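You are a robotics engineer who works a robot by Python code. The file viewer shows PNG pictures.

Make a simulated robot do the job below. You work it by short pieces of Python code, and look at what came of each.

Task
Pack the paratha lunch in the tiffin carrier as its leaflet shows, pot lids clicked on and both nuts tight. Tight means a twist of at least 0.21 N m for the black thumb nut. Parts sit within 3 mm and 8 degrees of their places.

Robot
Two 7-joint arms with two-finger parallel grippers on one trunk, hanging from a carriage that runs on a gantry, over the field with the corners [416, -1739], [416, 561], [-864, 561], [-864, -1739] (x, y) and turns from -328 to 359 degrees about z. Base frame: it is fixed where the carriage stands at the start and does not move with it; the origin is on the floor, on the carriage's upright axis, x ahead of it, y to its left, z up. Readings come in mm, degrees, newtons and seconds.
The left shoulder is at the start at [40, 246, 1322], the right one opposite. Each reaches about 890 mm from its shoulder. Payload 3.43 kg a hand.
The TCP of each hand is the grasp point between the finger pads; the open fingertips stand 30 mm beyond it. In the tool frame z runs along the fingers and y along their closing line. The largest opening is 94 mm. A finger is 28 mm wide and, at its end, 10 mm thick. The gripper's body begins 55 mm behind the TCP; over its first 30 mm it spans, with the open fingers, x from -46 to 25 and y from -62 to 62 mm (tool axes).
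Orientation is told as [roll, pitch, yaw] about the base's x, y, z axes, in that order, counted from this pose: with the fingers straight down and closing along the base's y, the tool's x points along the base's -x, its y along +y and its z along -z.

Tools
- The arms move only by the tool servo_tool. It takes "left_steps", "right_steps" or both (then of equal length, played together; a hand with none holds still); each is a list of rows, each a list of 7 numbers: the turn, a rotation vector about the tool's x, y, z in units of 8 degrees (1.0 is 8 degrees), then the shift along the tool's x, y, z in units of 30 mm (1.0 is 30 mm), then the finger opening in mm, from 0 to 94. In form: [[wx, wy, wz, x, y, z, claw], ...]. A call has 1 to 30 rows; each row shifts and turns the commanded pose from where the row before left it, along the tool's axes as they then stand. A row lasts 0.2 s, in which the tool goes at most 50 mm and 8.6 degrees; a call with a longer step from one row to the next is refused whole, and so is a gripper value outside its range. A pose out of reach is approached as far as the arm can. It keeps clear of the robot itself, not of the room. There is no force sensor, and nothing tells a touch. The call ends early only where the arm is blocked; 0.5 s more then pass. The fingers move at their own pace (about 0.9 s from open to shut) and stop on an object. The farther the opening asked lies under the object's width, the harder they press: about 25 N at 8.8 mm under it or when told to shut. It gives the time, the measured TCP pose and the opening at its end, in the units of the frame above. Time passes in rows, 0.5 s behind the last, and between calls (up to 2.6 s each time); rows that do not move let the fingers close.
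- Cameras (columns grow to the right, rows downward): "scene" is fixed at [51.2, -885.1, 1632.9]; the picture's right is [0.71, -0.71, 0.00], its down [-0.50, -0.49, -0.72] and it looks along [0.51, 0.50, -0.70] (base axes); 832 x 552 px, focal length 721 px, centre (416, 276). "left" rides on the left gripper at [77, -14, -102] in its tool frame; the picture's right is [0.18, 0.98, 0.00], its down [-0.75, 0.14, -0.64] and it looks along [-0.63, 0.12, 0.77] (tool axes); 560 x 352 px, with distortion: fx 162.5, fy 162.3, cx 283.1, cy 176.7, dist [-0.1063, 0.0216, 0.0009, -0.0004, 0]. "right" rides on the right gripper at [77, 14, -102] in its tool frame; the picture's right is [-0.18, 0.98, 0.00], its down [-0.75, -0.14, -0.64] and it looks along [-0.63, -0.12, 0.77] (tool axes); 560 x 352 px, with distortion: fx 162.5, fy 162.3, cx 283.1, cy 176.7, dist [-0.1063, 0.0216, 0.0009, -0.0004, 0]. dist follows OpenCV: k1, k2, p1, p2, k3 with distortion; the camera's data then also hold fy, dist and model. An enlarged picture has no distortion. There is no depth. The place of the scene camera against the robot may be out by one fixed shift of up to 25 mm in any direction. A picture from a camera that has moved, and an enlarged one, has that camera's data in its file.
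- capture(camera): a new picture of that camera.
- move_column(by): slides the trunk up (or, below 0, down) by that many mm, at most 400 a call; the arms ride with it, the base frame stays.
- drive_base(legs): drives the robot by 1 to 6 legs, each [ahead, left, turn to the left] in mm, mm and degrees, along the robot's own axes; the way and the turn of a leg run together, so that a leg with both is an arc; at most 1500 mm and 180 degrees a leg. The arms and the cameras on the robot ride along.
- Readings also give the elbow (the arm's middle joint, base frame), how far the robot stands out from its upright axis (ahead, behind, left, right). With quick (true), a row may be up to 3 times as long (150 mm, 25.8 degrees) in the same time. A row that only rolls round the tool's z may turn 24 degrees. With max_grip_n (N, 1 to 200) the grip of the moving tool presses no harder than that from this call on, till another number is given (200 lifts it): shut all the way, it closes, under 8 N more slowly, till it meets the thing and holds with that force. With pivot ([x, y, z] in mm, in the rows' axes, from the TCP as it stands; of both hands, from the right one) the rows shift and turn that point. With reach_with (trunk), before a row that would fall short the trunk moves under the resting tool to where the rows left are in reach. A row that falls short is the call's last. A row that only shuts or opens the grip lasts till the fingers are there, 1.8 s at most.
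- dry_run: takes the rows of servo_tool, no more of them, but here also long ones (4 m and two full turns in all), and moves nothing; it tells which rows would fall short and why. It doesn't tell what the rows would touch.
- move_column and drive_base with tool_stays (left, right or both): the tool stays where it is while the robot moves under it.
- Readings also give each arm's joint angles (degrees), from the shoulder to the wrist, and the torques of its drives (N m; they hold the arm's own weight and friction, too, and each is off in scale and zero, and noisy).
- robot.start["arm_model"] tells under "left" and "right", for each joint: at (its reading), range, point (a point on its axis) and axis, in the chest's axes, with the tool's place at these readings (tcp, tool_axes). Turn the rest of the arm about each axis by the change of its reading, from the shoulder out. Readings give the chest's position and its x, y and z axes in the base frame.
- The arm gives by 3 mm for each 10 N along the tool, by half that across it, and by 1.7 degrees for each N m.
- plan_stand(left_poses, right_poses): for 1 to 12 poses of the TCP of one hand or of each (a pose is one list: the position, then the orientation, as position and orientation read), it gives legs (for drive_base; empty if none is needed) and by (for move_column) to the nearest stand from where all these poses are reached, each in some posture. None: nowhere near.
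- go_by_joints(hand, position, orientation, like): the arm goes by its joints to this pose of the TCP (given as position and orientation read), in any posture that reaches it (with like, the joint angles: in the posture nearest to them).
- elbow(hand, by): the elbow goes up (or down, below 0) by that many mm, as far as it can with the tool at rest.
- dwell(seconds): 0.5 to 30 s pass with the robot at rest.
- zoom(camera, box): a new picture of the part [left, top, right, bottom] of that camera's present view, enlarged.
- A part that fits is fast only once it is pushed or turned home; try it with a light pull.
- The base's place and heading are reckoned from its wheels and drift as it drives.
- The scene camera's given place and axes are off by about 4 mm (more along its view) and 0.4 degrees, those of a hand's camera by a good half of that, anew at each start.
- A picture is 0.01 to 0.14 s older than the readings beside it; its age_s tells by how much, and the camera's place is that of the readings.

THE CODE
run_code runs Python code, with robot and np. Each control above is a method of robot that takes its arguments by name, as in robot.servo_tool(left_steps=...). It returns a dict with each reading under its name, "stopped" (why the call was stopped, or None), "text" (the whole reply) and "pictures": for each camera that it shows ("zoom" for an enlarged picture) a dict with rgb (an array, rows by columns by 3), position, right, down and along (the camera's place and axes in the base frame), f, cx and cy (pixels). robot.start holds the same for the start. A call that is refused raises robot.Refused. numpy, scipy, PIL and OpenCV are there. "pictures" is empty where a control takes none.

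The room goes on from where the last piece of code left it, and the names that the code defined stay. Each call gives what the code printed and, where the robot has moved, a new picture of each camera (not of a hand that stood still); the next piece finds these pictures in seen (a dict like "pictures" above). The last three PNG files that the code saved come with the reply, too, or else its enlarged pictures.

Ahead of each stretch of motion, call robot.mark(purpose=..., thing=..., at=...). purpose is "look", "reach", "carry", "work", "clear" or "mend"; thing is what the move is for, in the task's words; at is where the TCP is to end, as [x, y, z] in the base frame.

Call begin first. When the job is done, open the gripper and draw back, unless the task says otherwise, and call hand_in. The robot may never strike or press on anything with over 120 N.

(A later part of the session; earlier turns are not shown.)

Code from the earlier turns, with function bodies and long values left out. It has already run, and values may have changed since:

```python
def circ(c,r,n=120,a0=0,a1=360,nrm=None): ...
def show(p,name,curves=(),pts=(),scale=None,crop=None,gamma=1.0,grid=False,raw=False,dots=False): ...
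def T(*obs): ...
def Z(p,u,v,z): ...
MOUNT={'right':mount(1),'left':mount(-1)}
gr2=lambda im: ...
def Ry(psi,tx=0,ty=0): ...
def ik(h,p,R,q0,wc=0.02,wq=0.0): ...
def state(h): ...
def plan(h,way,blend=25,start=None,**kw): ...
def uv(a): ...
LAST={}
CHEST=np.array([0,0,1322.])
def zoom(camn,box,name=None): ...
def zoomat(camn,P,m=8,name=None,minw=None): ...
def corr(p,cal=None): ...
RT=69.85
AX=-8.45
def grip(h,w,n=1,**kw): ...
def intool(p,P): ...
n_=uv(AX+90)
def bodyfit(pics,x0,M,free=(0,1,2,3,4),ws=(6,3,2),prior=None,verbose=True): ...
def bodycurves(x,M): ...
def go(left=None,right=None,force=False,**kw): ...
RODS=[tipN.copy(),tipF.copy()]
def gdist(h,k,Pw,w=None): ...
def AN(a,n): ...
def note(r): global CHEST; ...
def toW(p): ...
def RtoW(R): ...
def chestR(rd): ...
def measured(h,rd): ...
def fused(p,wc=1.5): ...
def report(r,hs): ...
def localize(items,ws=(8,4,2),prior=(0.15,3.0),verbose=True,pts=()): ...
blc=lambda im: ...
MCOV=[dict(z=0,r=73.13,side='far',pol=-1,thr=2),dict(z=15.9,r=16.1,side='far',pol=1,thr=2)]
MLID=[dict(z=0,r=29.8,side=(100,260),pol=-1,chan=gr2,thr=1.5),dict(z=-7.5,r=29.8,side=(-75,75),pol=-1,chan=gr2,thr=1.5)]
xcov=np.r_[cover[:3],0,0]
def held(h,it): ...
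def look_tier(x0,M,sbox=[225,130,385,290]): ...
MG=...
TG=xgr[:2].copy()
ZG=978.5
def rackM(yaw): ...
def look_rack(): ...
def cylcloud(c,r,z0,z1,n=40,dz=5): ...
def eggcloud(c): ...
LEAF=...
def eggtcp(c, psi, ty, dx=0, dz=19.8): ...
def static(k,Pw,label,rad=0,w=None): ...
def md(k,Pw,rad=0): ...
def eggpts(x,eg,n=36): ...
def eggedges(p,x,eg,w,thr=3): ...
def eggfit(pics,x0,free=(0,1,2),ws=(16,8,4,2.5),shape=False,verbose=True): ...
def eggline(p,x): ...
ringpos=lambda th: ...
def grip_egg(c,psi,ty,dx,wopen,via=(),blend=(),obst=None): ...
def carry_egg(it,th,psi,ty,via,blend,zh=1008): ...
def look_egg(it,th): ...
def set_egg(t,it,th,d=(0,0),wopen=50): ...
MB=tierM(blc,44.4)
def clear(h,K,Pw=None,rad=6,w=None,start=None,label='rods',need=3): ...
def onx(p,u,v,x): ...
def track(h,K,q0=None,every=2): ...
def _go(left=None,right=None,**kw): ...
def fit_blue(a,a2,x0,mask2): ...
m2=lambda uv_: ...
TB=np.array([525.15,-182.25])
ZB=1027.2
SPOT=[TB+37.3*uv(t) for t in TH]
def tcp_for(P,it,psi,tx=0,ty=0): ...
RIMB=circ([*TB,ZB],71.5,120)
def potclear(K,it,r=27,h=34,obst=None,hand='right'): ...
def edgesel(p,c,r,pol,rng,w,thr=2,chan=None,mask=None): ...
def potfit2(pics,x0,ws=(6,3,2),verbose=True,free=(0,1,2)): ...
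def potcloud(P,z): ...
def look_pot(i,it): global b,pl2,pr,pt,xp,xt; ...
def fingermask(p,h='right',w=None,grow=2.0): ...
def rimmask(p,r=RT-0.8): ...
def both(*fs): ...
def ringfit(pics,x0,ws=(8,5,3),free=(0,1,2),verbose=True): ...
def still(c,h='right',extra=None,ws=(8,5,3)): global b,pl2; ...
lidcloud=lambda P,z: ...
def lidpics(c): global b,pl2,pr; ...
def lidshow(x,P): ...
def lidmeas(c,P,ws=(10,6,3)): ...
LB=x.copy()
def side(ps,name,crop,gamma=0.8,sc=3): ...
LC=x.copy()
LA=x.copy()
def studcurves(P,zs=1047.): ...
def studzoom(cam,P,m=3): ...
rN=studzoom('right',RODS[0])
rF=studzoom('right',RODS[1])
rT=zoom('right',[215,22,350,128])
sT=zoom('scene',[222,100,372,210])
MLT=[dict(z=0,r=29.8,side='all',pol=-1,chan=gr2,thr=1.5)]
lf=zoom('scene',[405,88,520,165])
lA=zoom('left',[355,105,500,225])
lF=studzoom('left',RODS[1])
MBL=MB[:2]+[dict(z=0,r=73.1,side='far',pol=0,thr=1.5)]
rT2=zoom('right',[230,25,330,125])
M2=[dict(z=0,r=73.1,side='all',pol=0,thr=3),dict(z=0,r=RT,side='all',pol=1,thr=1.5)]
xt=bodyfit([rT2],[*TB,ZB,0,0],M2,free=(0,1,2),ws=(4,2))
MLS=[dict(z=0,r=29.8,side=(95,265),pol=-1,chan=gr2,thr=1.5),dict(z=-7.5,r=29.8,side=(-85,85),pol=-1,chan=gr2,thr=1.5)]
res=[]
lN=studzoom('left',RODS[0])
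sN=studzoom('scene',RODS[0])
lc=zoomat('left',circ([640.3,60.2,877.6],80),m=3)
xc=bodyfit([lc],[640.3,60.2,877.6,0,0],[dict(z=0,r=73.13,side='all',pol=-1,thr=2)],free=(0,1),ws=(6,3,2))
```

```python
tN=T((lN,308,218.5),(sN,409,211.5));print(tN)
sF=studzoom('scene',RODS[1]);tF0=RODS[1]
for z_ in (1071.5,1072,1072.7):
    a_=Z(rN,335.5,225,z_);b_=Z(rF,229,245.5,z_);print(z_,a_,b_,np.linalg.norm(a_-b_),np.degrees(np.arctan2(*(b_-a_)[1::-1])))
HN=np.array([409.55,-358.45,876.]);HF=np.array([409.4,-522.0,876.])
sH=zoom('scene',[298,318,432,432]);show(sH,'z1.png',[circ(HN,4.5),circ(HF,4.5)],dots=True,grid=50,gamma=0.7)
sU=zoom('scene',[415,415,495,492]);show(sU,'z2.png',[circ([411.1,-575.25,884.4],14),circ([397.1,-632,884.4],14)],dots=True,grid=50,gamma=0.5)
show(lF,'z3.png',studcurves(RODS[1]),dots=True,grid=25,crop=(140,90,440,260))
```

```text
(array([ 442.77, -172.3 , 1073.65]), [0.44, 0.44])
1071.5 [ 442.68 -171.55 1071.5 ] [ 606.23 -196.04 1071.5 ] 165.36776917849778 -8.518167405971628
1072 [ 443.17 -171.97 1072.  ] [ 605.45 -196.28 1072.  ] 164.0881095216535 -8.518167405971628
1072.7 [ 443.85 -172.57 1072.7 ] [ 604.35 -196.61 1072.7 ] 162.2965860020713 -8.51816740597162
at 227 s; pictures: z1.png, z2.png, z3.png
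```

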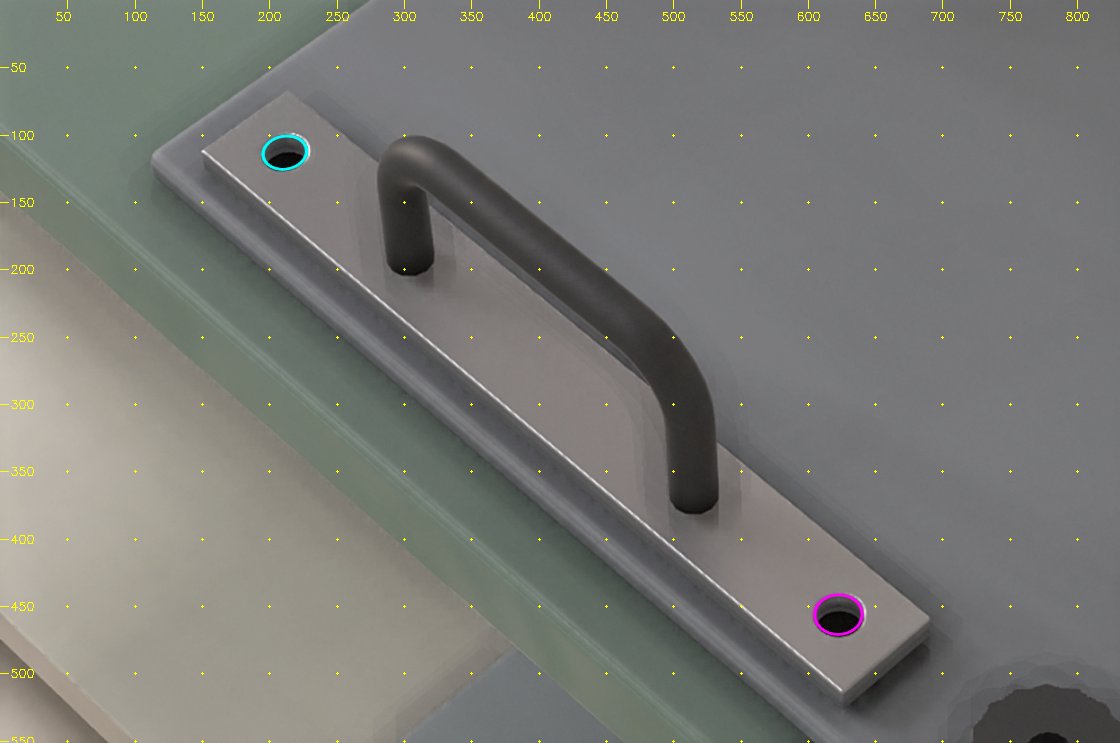

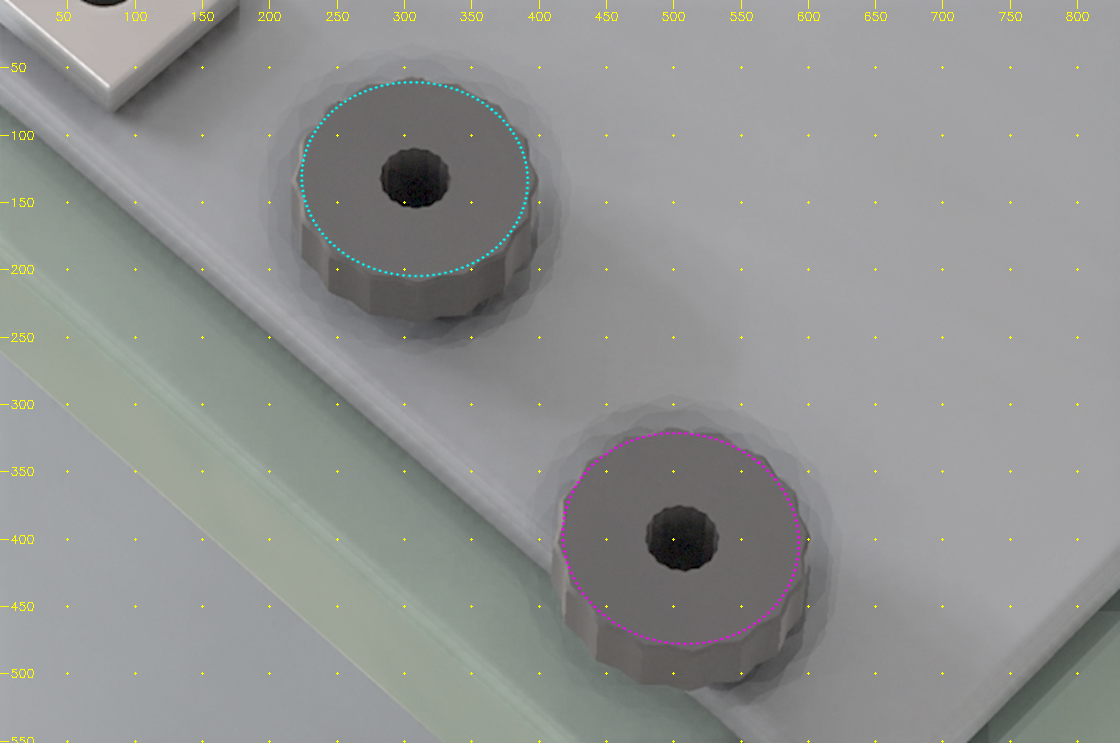

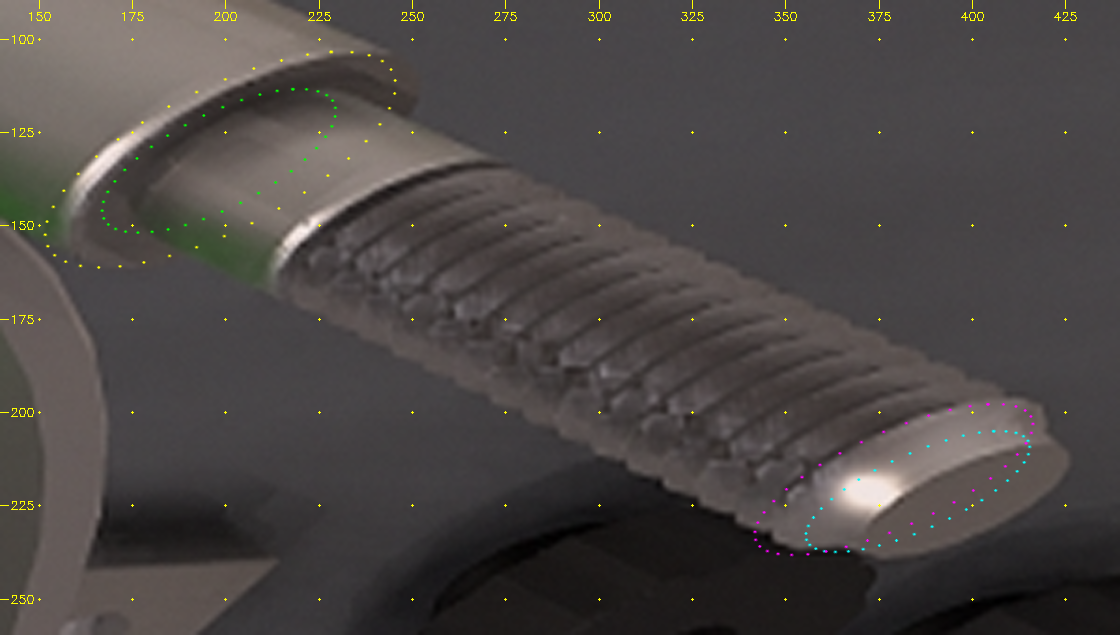

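```python
RODS=[Z(sN,409,211.5,1072.8),Z(sF,408,213,1072.8)];print(RODS,np.linalg.norm(RODS[0]-RODS[1]),np.degrees(np.arctan2(*(RODS[1]-RODS[0])[1::-1])))
CV=np.array([640.0,60.4])
KL=plan('left',[(*CV,960,168,50),(*CV,909,168,50)],blend=20,v=40,acc=10,v1=3)
KR=plan('right',[(560,-300,1180,100,50),(545,-430,1085,130,40)],blend=50,v=40,acc=10,v1=5)
clear('left',KL,LEAF,0,label='leaflet',need=20);clear('right',KR);track('left',KL,every=3);track('right',KR,every=3)
robot.mark(purpose='reach',thing='cover',at=[640.,60.,908.])
r=go(left=KL,right=KR)
lk=zoom('left',[200,60,370,200]);
MK=[dict(z=15.9,r=16.1,side='far',pol=1,thr=2),dict(z=0,r=73.13,side='near',pol=-1,thr=2)]
xk=bodyfit([lk],[*CV,877.6,0,0],[dict(z=0,r=73.13,side='all',pol=-1,thr=2),MK[0]],free=(0,1,2),ws=(8,4,2));print(intool(lk,xk[:3]))
show(lk,'z1.png',bodycurves(xk,MK),dots=True,grid=50)
```

```text
[array([ 443.57, -171.67, 1072.8 ]), array([ 605.13, -195.98, 1072.8 ])] 163.37566645124897 -8.559416914841261
clearance to leaflet [('cam', (57.4, 7)), ('tip', (82.6, 7)), ('boom', (83.3, 7))]
clearance to rods [('tip', (97.7, 3)), ('finger', (121.9, 4)), ('servo', (166.8, 6))]
[640, 60, 1083, 165] [84, 49, -113, 106, -65, -11, -49] 0 19
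[640, 60, 993, 167] [66, 46, -103, 93, -60, -19, -58] 0 24
[640, 60, 916, 168] [51, 41, -92, 79, -56, -23, -70] 0 28
[640, 60, 909, 168] [49, 40, -90, 78, -55, -24, -72] 0 29
[533, -161, 1219, 83] [109, -2, -112, 115, -62, 8, 122] 0 21
[550, -249, 1194, 94] [106, 13, -117, 123, -62, 1, 103] 0 21
[554, -353, 1141, 112] [96, 32, -120, 126, -65, -11, 68] 0 18
[546, -422, 1091, 128] [84, 47, -116, 124, -66, -20, 35] 0 18
[545, -430, 1085, 130] [82, 49, -115, 124, -66, -21, 31] 0 18
left cmd [640.   60.4 909.  168.    0.    0.   50. ] | read-cmd [-0.07  0.74 -2.4 ] [ 0.14  0.17 -0.13] w 50.4 
    fk-cmd [-0.29  0.52 -3.08] q [67.4, 34.4, -123.7, 79.3, -41.4, -10.5, -55.9] tq [15.91, 1.35, 3.83, 0.84, -0.11, 0.03, -0.03] chest [221.0, -204.2, 1517.6]
right cmd [ 545. -430. 1085.  130.    0.    0.   40.] | read-cmd [-0.43  0.89  1.4 ] [0.   0.   0.37] w 39.9 
    fk-cmd [ 1.68 -0.15 -1.44] q [88.6, 45.6, -124.6, 123.2, -59.6, -19.5, 32.2] tq [13.41, 0.1, 5.7, 1.38, -0.17, 0.12, 0.07] chest [221.0, -204.2, 1517.6]
[639.78  59.19 877.69   0.     0.  ] [(73, 0.17), (46, 0.17)]
[ 0.49  1.83 29.66]
at 230 s; pictures: scene, right, left, z1.png
```

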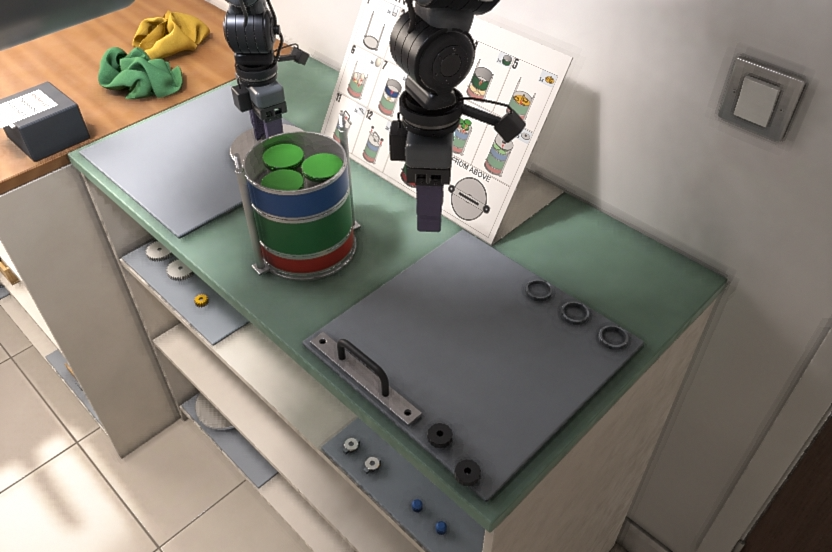

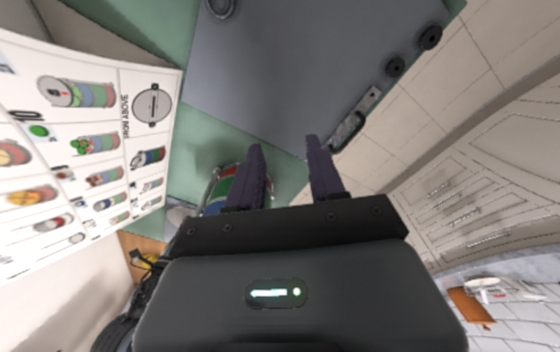

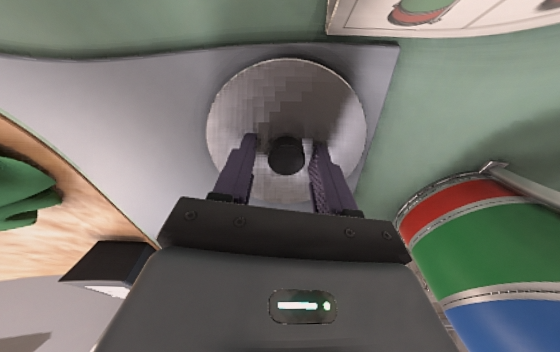

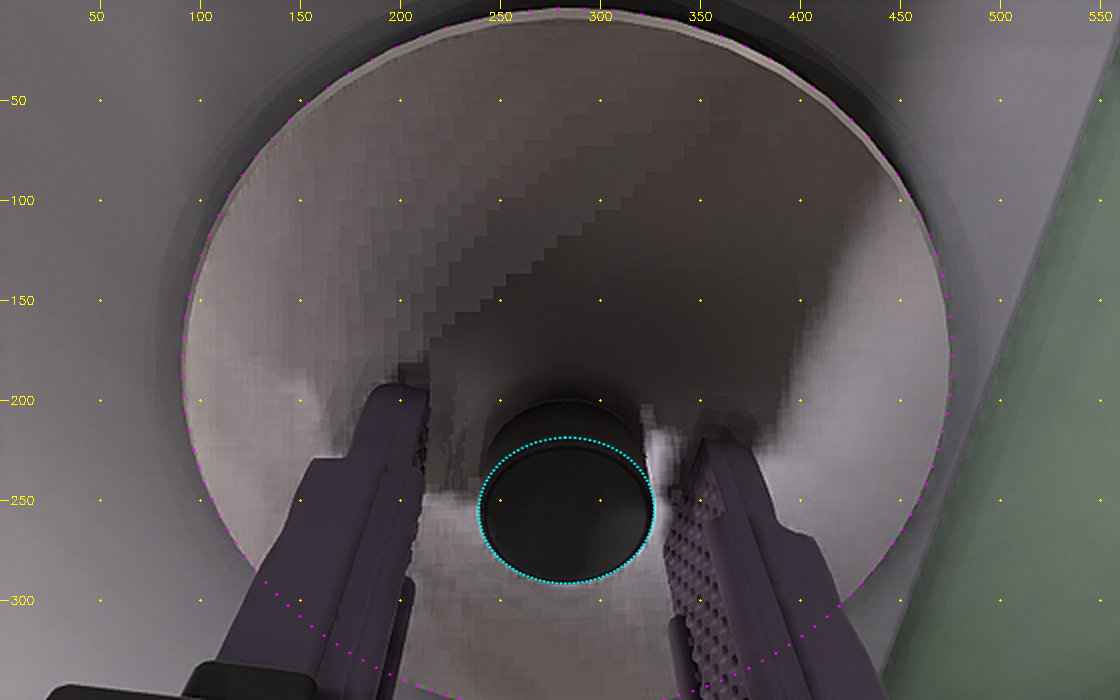

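```python
s=state('left');k1=s.copy();k1[:2]+=1.8*uv(258);k1[2]+=0.4;k1[6]=42;k2=k1.copy();k2[6]=0
r=go(left=k1[None],max_grip_n=200);r=grip('left',0)
MC=[dict(z=0,r=73.13,side='all',pol=-1,thr=2),MK[0]]
lk=zoom('left',[200,55,370,200]);xk=bodyfit([lk],xk,MC,free=(0,1,2),ws=(8,4,2));itc=intool(lk,xk[:3]);print(itc)
assert 29<LAST['left_width']<34
psi=180+AX;mid=(RODS[0]+RODS[1])[:2]/2
t=tcp_for([*(0.5*(mid+TB)),1058],itc,psi);print(t)
s=state('left')
K=plan('left',[(s[0]-4,s[1]-4,990,168,0),(*(t[:2]+150*n_+30*uv(AX)),1122,psi,0),(t[0],t[1],1124,psi,0),(*t,psi,0)],blend=[50,50,16],v=42,acc=9,v0=7,v1=3)
print(np.round(K).astype(int))
OB=np.vstack([RIMB]+[circ([*R_[:2],z_],4 if z_>1047 else 6,16) for R_ in RODS for z_ in np.arange(1000,1073,4.)])
assert potclear(K,itc,73.13,6.6,OB,hand='left')>3.5;potclear(K,itc,73.13,6.6,LEAF,hand='left');clear('left',K,LEAF,0,label='leaflet',need=20);track('left',K,every=3)
robot.mark(purpose='carry',thing='cover',at=[float(t[0]),float(t[1]),1059.5])
r=go(left=K)
def covmeas():
    global lk,sk
    lk=zoom('left',[200,55,370,200]);sk=zoom('scene',[222,90,372,215])
    x0=np.r_[held('left',itc),0,0]
    xh=bodyfit([lk],x0,[dict(z=0,r=73.13,side='all',pol=0,thr=2),MK[0]],ws=(6,4,2));print('in tool',intool(lk,xh[:3]))
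    xs=bodyfit([sk],xh,[dict(z=0,r=73.13,side='far',pol=0,thr=2),dict(z=-2.6,r=73.13,side='near',pol=0,thr=2)],free=(0,1),ws=(6,4,2))
    print('hand - tier',xh[:2]-TB,'scene - tier',xs[:2]-TB,'top',xh[2])
    show(lk,'z1.png',bodycurves(xh,MC)+studcurves(RODS[1])+[circ([*TB,ZB],73.1)],dots=True,grid=50);show(sk,'z2.png',[circ(xs[:3],73.13),circ(xs[:3]-[0,0,2.6],73.13),circ([*TB,ZB],73.1)],dots=True,grid=50)
    return xh,xs
xh,xs=covmeas()
```

```text
left cmd [639.63  58.64 909.4  168.     0.     0.    42.  ] | read-cmd [-0.2  1.2 -1. ] [ 0.14  0.17 -0.03] w 41.9 
    fk-cmd [-0.57  0.51 -3.01] q [67.4, 34.3, -123.6, 79.5, -41.6, -10.7, -55.7] tq [15.31, 1.12, 3.7, 0.54, -0.02, 0.03, -0.05] chest [221.0, -204.2, 1517.6]
left cmd [639.63  58.64 909.4  168.     0.     0.     0.  ] | read-cmd [-0.2  1.2 -1.1] [ 0.14  0.17 -0.13] w 31.0 
    fk-cmd [-0.25  0.18 -3.01] q [67.4, 34.3, -123.6, 79.5, -41.5, -10.7, -55.7] tq [15.56, 1.61, 4.05, 0.83, 0.11, 0.05, 0.03] chest [221.0, -204.2, 1517.6]
[639.59  59.1  878.2    0.     0.  ] [(78, 0.15), (46, 0.18)]
[ 0.49 -0.1  30.13]
[ 524.25 -183.06 1088.13]
[[ 639   58  921  168    0    0    0]
 [ 638   57  941  168    0    0    0]
 [ 635   53  969  168    0    0    0]
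 [ 628   42 1004  168    0    0    0]
 [ 614   21 1037  169    0    0    0]
 [ 600   -1 1068  170    0    0    0]
 [ 586  -25 1099  171    0    0    0]
 [ 570  -58 1118  171    0    0    0]
 [ 556  -96 1123  172    0    0    0]
 [ 542 -134 1123  172    0    0    0]
 [ 530 -166 1124  172    0    0    0]
 [ 524 -183 1111  172    0    0    0]
 [ 524 -183 1095  172    0    0    0]
 [ 524 -183 1088  172    0    0    0]]
load clearance 4.3 [ 525. -183. 1077.]
load clearance 23.3 [640.  58. 882.]
clearance to leaflet [('cam', (58.9, 0)), ('tip', (81.5, 0)), ('boom', (84.8, 0))]
[639, 58, 921, 168] [51, 41, -93, 80, -56, -23, -69] 0 28
[628, 42, 1004, 168] [67, 45, -104, 97, -61, -20, -52] 0 23
[586, -25, 1099, 171] [87, 38, -117, 117, -65, -15, -23] 0 19
[542, -134, 1123, 172] [93, 17, -120, 120, -63, -11, 2] 0 21
[524, -183, 1095, 172] [88, 7, -119, 114, -63, -13, 6] 0 21
[524, -183, 1088, 172] [87, 8, -119, 113, -63, -14, 5] 0 21
left cmd [ 524.25 -183.06 1088.13  171.55    0.      0.      0.  ] | read-cmd [ 0.25  0.26 -0.93] [0.03 0.2  0.22] w 31.0 
    fk-cmd [ 1.3   0.86 -1.27] q [83.2, 9.9, -114.6, 112.5, -68.5, -15.7, 2.9] tq [14.8, -1.11, 5.35, 1.72, 0.1, -0.03, -0.08] chest [220.4, -203.3, 1514.6]
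[ 524.93 -183.09 1057.27   -0.19    0.35] [(73, 0.17), (46, 0.28)]
in tool [ 0.43  0.   30.15]
[ 526.47 -180.94 1057.27   -0.19    0.35] [(30, 0.49), (26, 0.31)]
hand - tier [-0.22 -0.84] scene - tier [1.32 1.31] top 1057.2678738991833
at 236 s; pictures: scene, left, z1.png, z2.png
```

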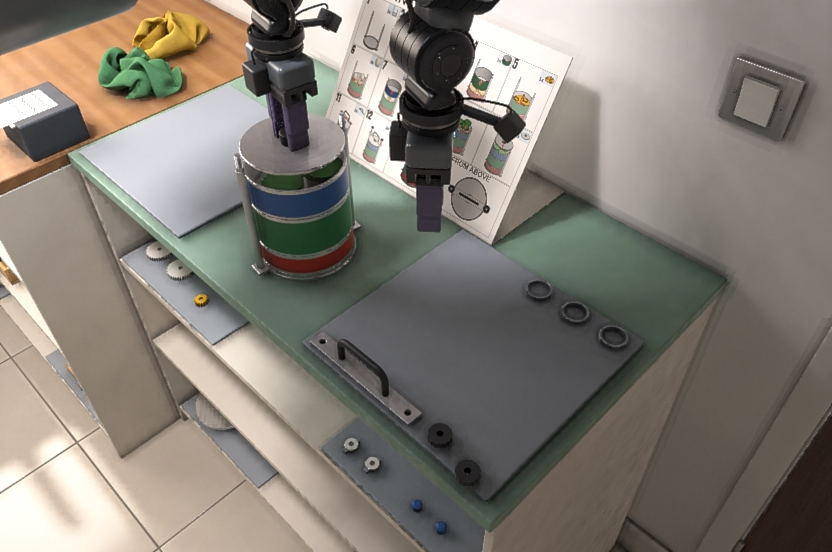

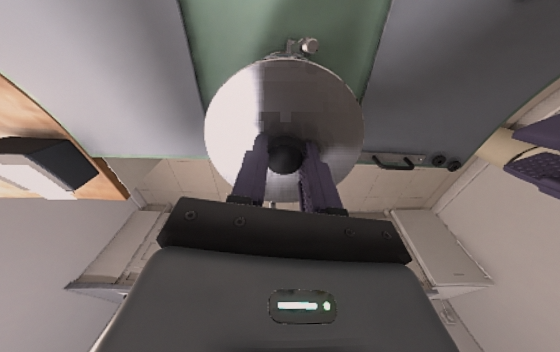

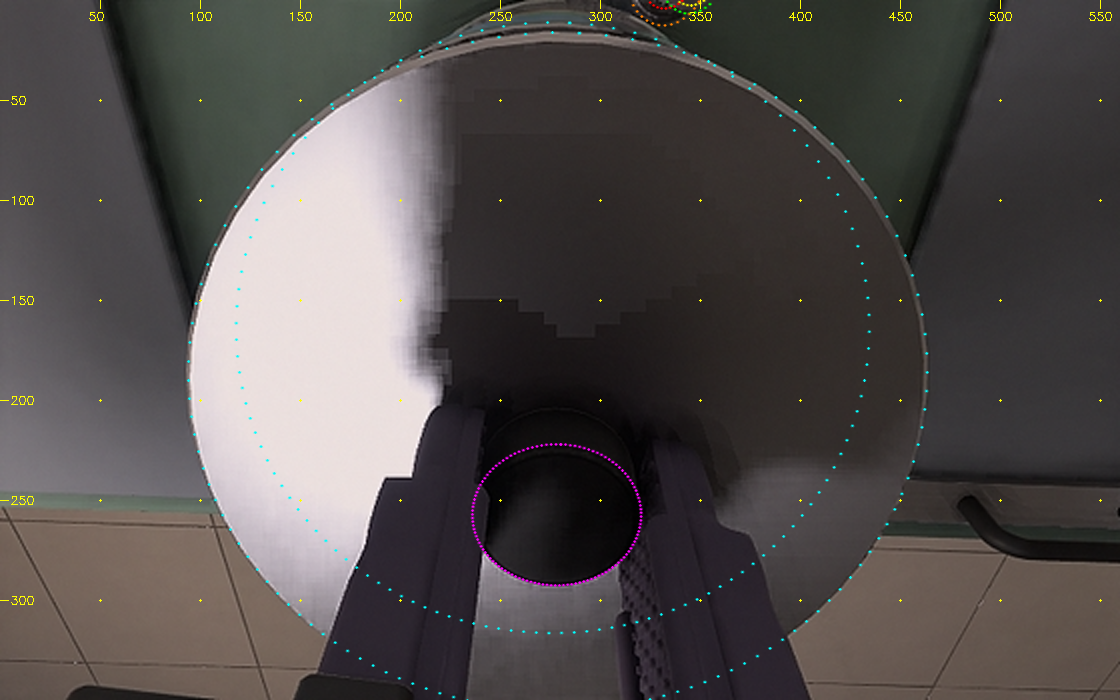

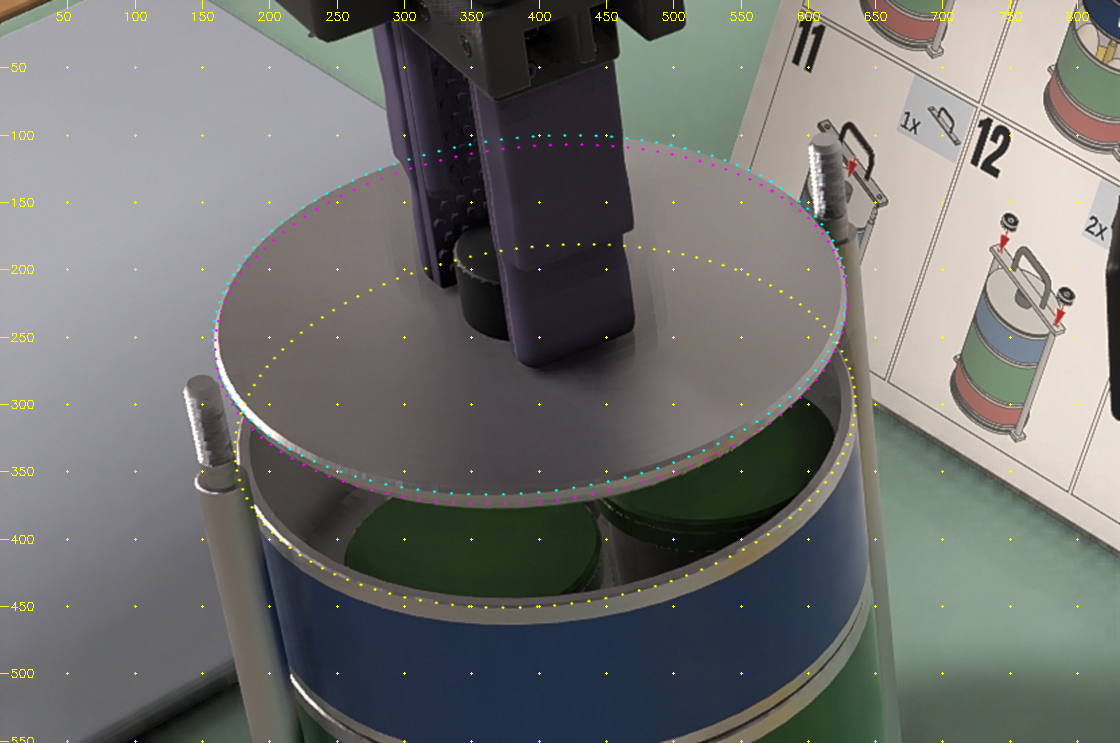

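```python
lF=zoom('left',[265,25,335,75]);show(lF,'z1.png',studcurves(RODS[1])+[circ([*TB,ZB],73.1)],dots=True,grid=50,gamma=0.8)
sk2=zoom('scene',[228,140,300,190]);show(sk2,'z2.png',[circ(xs[:3],73.13),circ(xs[:3]-[0,0,2.6],73.13),circ([*TB,ZB],73.1)],dots=True,grid=50,gamma=0.8)
```

```text
at 236 s; pictures: z1.png, z2.png
```

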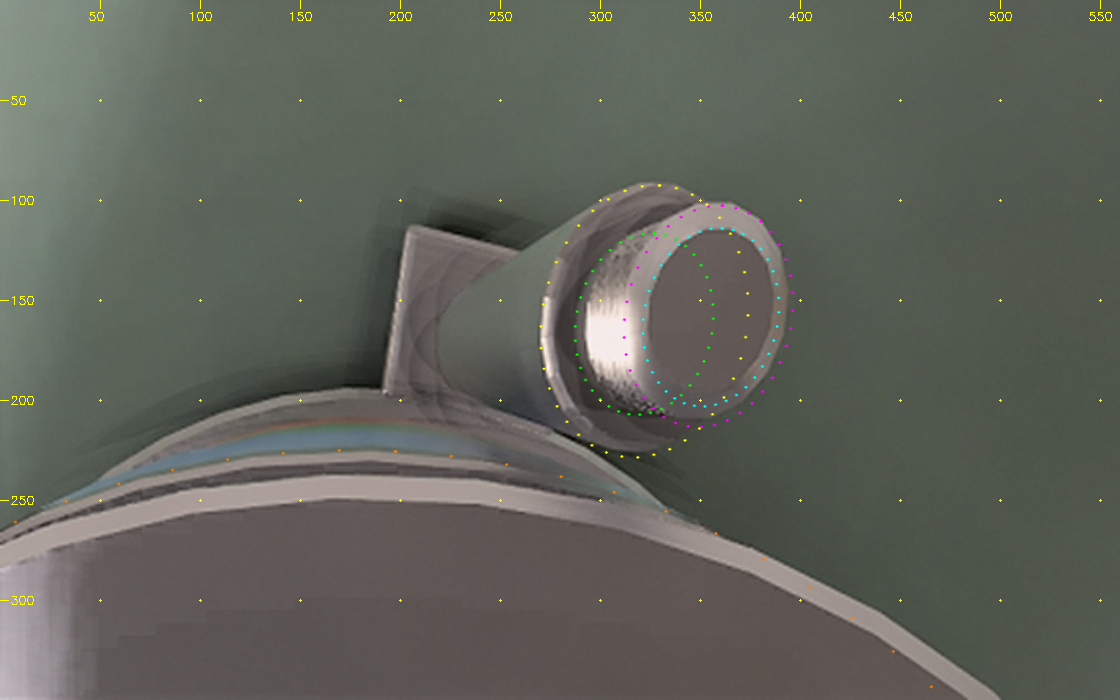

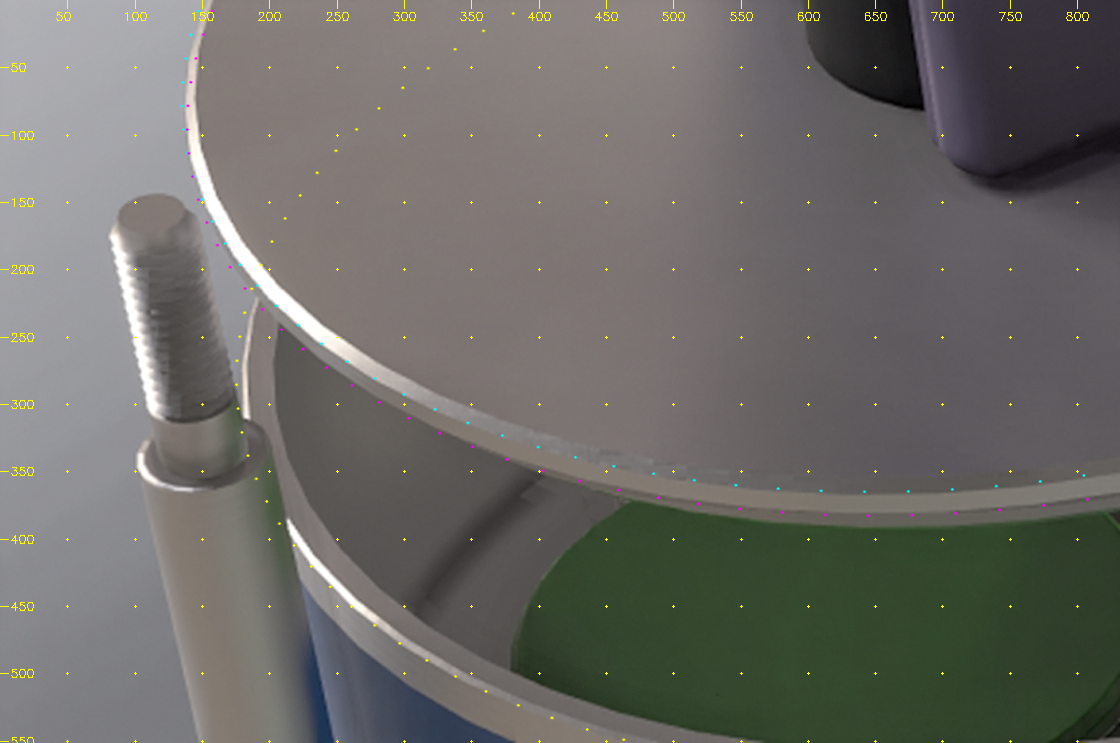

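```python
s=state('left')
K=plan('left',[(s[0]+0.1,s[1]+0.6,s[2]-10,psi,0),(s[0]+0.1,s[1]+0.6,s[2]-28.6,psi,0)],blend=5,v=10,acc=3,v0=5,v1=2);print(np.round(K,1))
r=go(left=K)
xh,xs=covmeas()
sk2=zoom('scene',[236,160,352,225]);show(sk2,'z3.png',[circ([*TB,ZB],73.1)],dots=True,grid=50,gamma=0.8)
```

```text
[[ 524.3 -182.7 1082.7  171.6    0.     0.     0. ]
 [ 524.3 -182.5 1074.9  171.6    0.     0.     0. ]
 [ 524.3 -182.5 1067.5  171.6    0.     0.     0. ]
 [ 524.3 -182.5 1062.4  171.6    0.     0.     0. ]
 [ 524.3 -182.5 1059.5  171.6    0.     0.     0. ]]
left cmd [ 524.35 -182.46 1059.53  171.55    0.      0.      0.  ] | read-cmd [-1.75 -0.74 -0.83] [0.03 0.2  0.22] w 31.0 
    fk-cmd [ 0.02  0.5  -1.58] q [80.1, 9.4, -116.8, 109.1, -65.9, -18.1, -0.1] tq [15.2, -1.64, 5.53, 1.86, 0.0, 0.01, 0.01] chest [220.4, -203.3, 1514.6]
[ 523.9  -182.55 1028.92   -0.15    0.14] [(65, 0.19), (46, 0.16)]
in tool [ 0.37  0.02 30.15]
[ 525.02 -181.85 1028.92   -0.15    0.14] [(30, 0.49), (22, 0.19)]
hand - tier [-1.25 -0.3 ] scene - tier [-0.13  0.4 ] top 1028.9188858291468
at 237 s; pictures: scene, left, z1.png, z2.png, z3.png
```

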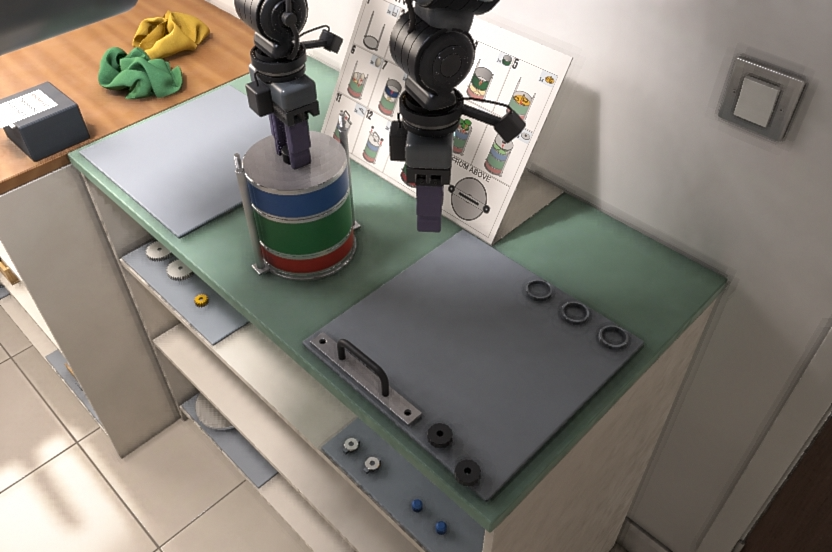

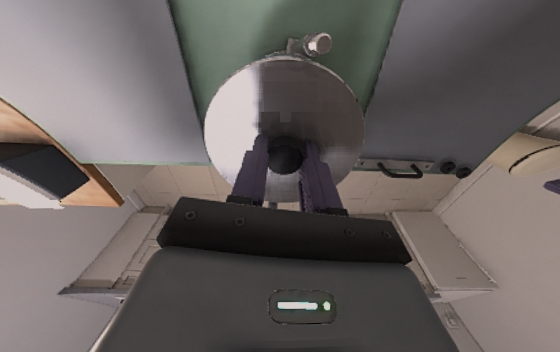

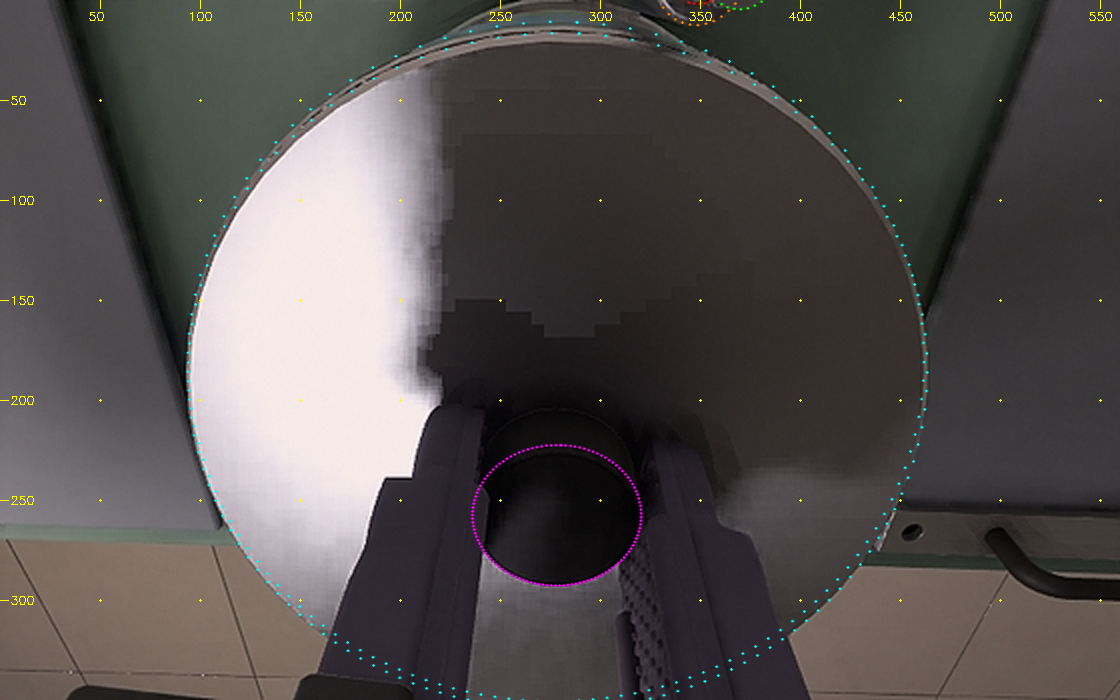

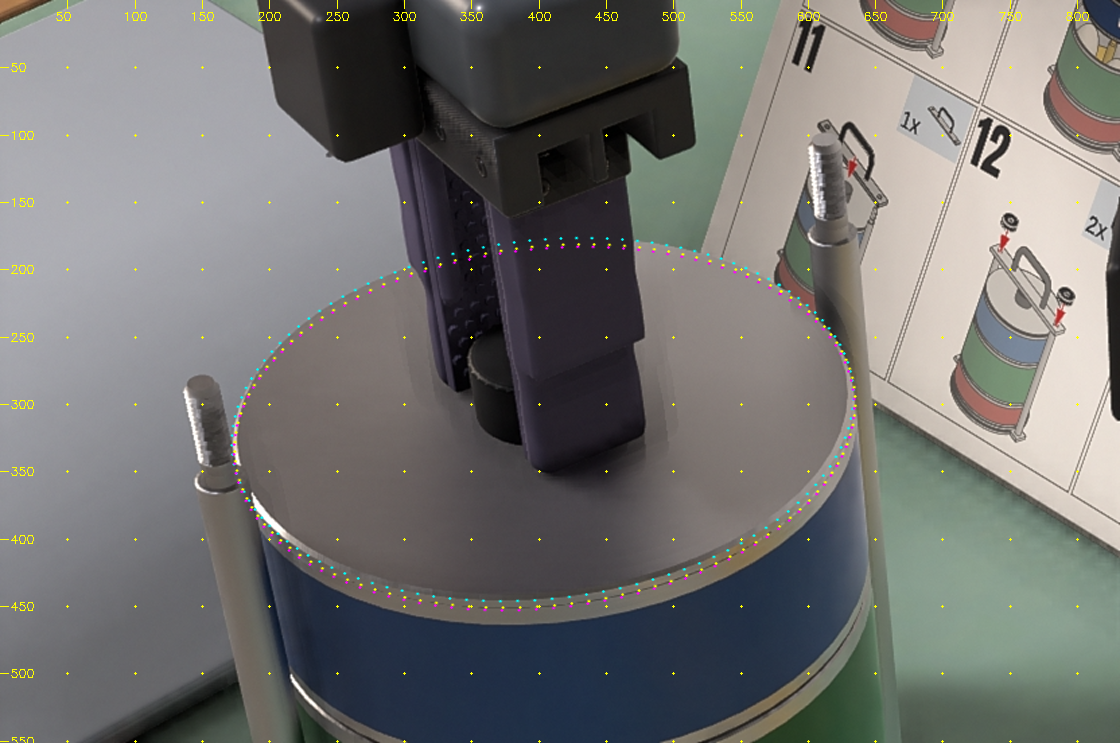

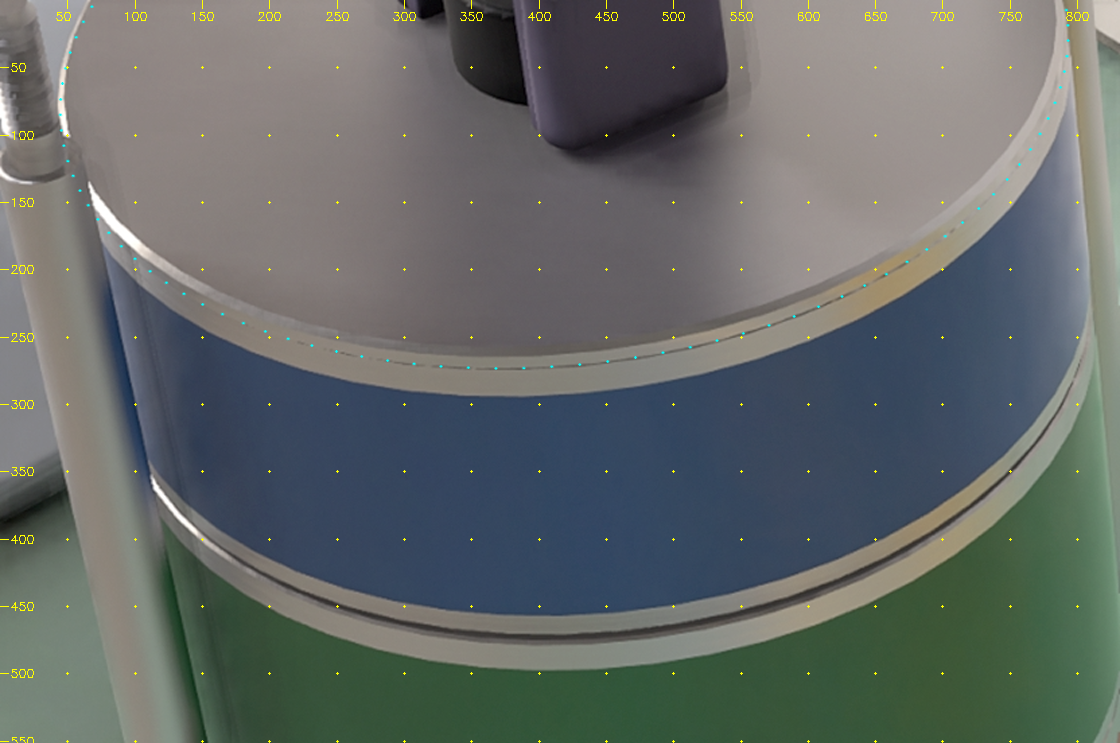

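```python
def camproj(h,k,P):
    R=Ry(*k[3:6]);o=np.array(k[:3])+R@[77,-14 if h=='left' else 14,-102.];M=R@MOUNT[h]
    c=(np.atleast_2d(P)-o)@M;x,y=c[:,0]/c[:,2],c[:,1]/c[:,2];r2=x*x+y*y;f=1-0.1063*r2+0.0216*r2*r2
    return np.round(np.stack([283.1+162.5*x*f,176.7+162.3*y*f],1)).tolist(),np.round(np.linalg.norm(c,axis=1)).tolist(),np.round(o)
def sweepclear(k,P,z0=1075,z1=1105):
    C=np.vstack([circ([*P[:2],z],113,72) for z in np.arange(z0+88,z1+148,10.)]+[circ([*P[:2],z],62,36) for z in np.arange(z0-30,z1+300,10.)])
    return round(min(d.min() for d in gdist('left',np.array(k),C).values()),1)
print(Ry(171.55,20,0)[:,2],n_)
for D,A,z_,tx in [(215,10,1100,0),(190,0,1100,20),(170,-10,1100,25),(170,0,1090,30),(190,-10,1080,30),(160,-20,1085,35)]:
    for sg in (1,-1):
        k=[*(mid+D*n_+A*uv(AX)),z_,171.55,sg*tx,0,20]
        if (Ry(*k[3:6])[:2,2]@n_)>1e-6: continue
        q,e,m=ik('left',np.array(k[:3])-CHEST,Ry(*k[3:6]),LAST['left_joint angles'],wq=0.002)
        print(D,A,z_,sg*tx,camproj('left',k,RODS),sweepclear(k,RODS[0]),sweepclear(k,RODS[1]),np.round(q).astype(int).tolist(),round(e),round(m))
        if tx==0:break
rH=zoomat('right',np.array([HN+[0,16,0],HF-[0,16,0],[409,-440,925]]),m=6);show(rH,'z1.png',[circ(HN,4.5),circ(HF,4.5)],dots=True,grid=50,gamma=0.7)
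# arch from the scene picture, in the plane of the two holes
def onplane(p,u,v,P0,nrm):
    o_=corr(p)['position'];d_=Z(p,u,v,800.)-o_;return o_+d_*((P0-o_)@nrm)/(d_@nrm)
for u_,v_ in [(304,190),(515,368),(400,184),(350,142),(450,224),(302,150),(513,300)]: print(u_,v_,onplane(sH,u_,v_,HN,np.array([1.,0,0])))
```

```text
[ 0.05  0.34 -0.94] [0.15 0.99]
215 10 1100 0 ([[409.0, 226.0], [531.0, 125.0]], [312.0, 263.0], array([ 644.,   30., 1202.])) 65.8 59.6 [86, 49, -116, 122, -66, -17, -28] 0 18
190 0 1100 -20 ([[371.0, 189.0], [440.0, 89.0]], [309.0, 266.0], array([ 635.,   40., 1191.])) 60.0 60.2 [67, 62, -96, 122, -58, -9, -46] 0 22
170 -10 1100 -25 ([[359.0, 181.0], [424.0, 72.0]], [293.0, 253.0], array([ 624.,   30., 1187.])) 43.8 51.1 [61, 63, -91, 123, -55, -7, -48] 0 21
170 0 1090 -30 ([[354.0, 183.0], [414.0, 80.0]], [299.0, 253.0], array([ 635.,   35., 1171.])) 52.9 53.2 [56, 64, -87, 119, -52, -3, -53] 0 25
190 -10 1080 -30 ([[368.0, 180.0], [434.0, 76.0]], [306.0, 269.0], array([ 628.,   57., 1161.])) 69.6 76.0 [53, 67, -86, 118, -51, -2, -57] 0 26
160 -20 1085 -35 ([[351.0, 172.0], [412.0, 57.0]], [282.0, 248.0], array([ 615.,   35., 1161.])) 44.1 58.1 [48, 66, -82, 120, -48, -1, -57] 0 24
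304 190 [ 409.55 -397.96  876.11]
515 368 [ 409.55 -481.87  875.04]
400 184 [ 409.55 -440.61  915.56]
350 142 [ 409.55 -421.12  916.14]
450 224 [ 409.55 -459.77  915.87]
302 150 [ 409.55 -399.34  894.4 ]
513 300 [ 409.55 -482.72  905.05]
at 237 s; pictures: z1.png
```

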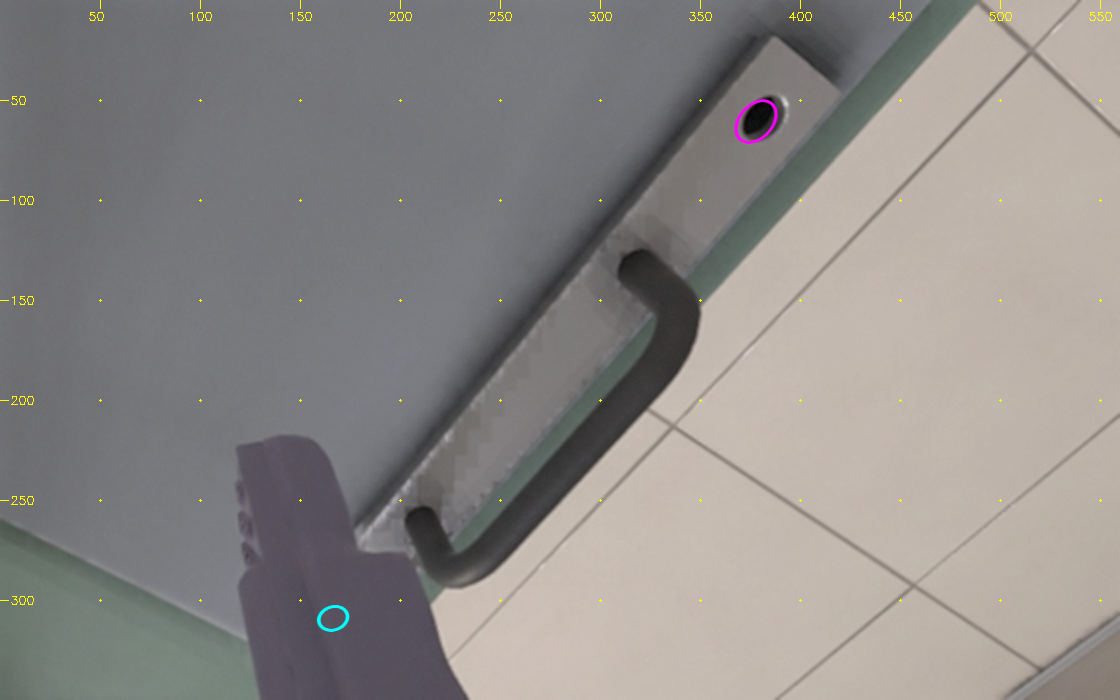

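```python
s=state('left');k2=s.copy();k2[6]=44
VL=[*(mid+178*n_-5*uv(AX)),1100,171.55,-22,0,24]
KL=plan('left',[(s[0],s[1],1095,171.55,0,0,44),tuple(VL)],blend=22,v=36,acc=10,v1=5,start=k2)
HC=(HN+HF)[:2]/2
KR=plan('right',[(HC[0]+8,HC[1],985,94,36),(*HC,955,90,36),(*HC,931,90,36)],blend=[25,10],v=36,acc=9,v1=3)
clear('left',KL,start=k2);track('left',KL,every=3);track('right',KR,every=2)
robot.mark(purpose='clear',thing='cover',at=[float(v) for v in VL[:3]])
r=grip('left',44)
robot.mark(purpose='reach',thing='handle bar',at=[float(HC[0]),float(HC[1]),931.])
r=go(left=KL,right=KR)
rH=zoom('right',[225,45,345,215]);show(rH,'z1.png',[circ(HN,4.5),circ(HF,4.5),np.array([[409.5,-400,916],[409.4,-480,916]])],grid=50,gamma=0.7)
lA=zoom('left',[325,50,475,215]);show(lA,'z2.png',studcurves(RODS[0])+studcurves(RODS[1]),dots=True,grid=50)
```

```text
clearance to rods [('servo', (55.8, 0)), ('tip', (60.7, 2)), ('finger', (64.0, 1))]
[524, -182, 1071, 172] [84, 8, -119, 111, -64, -16, 3] 0 20
[532, -120, 1097, 172] [82, 29, -113, 122, -62, -18, -11] 0 22
[543, -32, 1099, 172] [68, 57, -98, 124, -58, -13, -39] 0 20
[546, -7, 1100, 172] [64, 62, -94, 123, -57, -9, -46] 0 21
[535, -431, 1077, 127] [80, 50, -115, 124, -66, -23, 33] 0 18
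[495, -434, 1046, 116] [69, 52, -111, 125, -65, -32, 42] 0 19
[439, -438, 1002, 100] [49, 56, -101, 125, -61, -43, 49] 0 19
[410, -440, 955, 90] [26, 57, -84, 119, -53, -50, 42] 0 25
[409, -440, 931, 90] [18, 56, -77, 115, -49, -51, 34] 0 29
[409, -440, 931, 90] [16, 56, -75, 115, -50, -51, 33] 0 29
left cmd [ 524.35 -182.46 1059.53  171.55    0.      0.     44.  ] | read-cmd [-1.85 -0.84 -0.83] [0.03 0.2  0.22] w 44.2 
    fk-cmd [ 0.06  0.5  -1.55] q [80.1, 9.4, -116.8, 109.1, -65.9, -18.1, -0.1] tq [14.68, -0.89, 5.19, 1.69, 0.06, 0.06, -0.03] chest [220.4, -203.3, 1514.6]
left cmd [ 545.56   -7.02 1100.    171.55  -22.      0.     24.  ] | read-cmd [-0.47 -0.79  0.2 ] [0.   0.   0.12] w 28.9 
    fk-cmd [ 0.01 -1.35 -1.26] q [84.6, 59.5, -119.5, 123.5, -44.7, -6.0, -42.7] tq [11.61, 0.84, 4.92, 2.55, 0.71, 0.18, -0.01] chest [220.7, -203.3, 1515.0]
right cmd [ 409.48 -440.23  931.     90.      0.      0.     36.  ] | read-cmd [-1.41  0.89  0.6 ] [ 0.2  -0.3   0.27] w 36.5 
    fk-cmd [-0.66  0.91 -1.25] q [55.4, 48.9, -124.6, 115.4, -36.5, -43.7, 51.1] tq [9.39, 4.4, 3.1, 4.8, -0.14, 0.05, 0.0] chest [220.7, -203.3, 1515.0]
at 241 s; pictures: scene, right, left, z1.png, z2.png
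```

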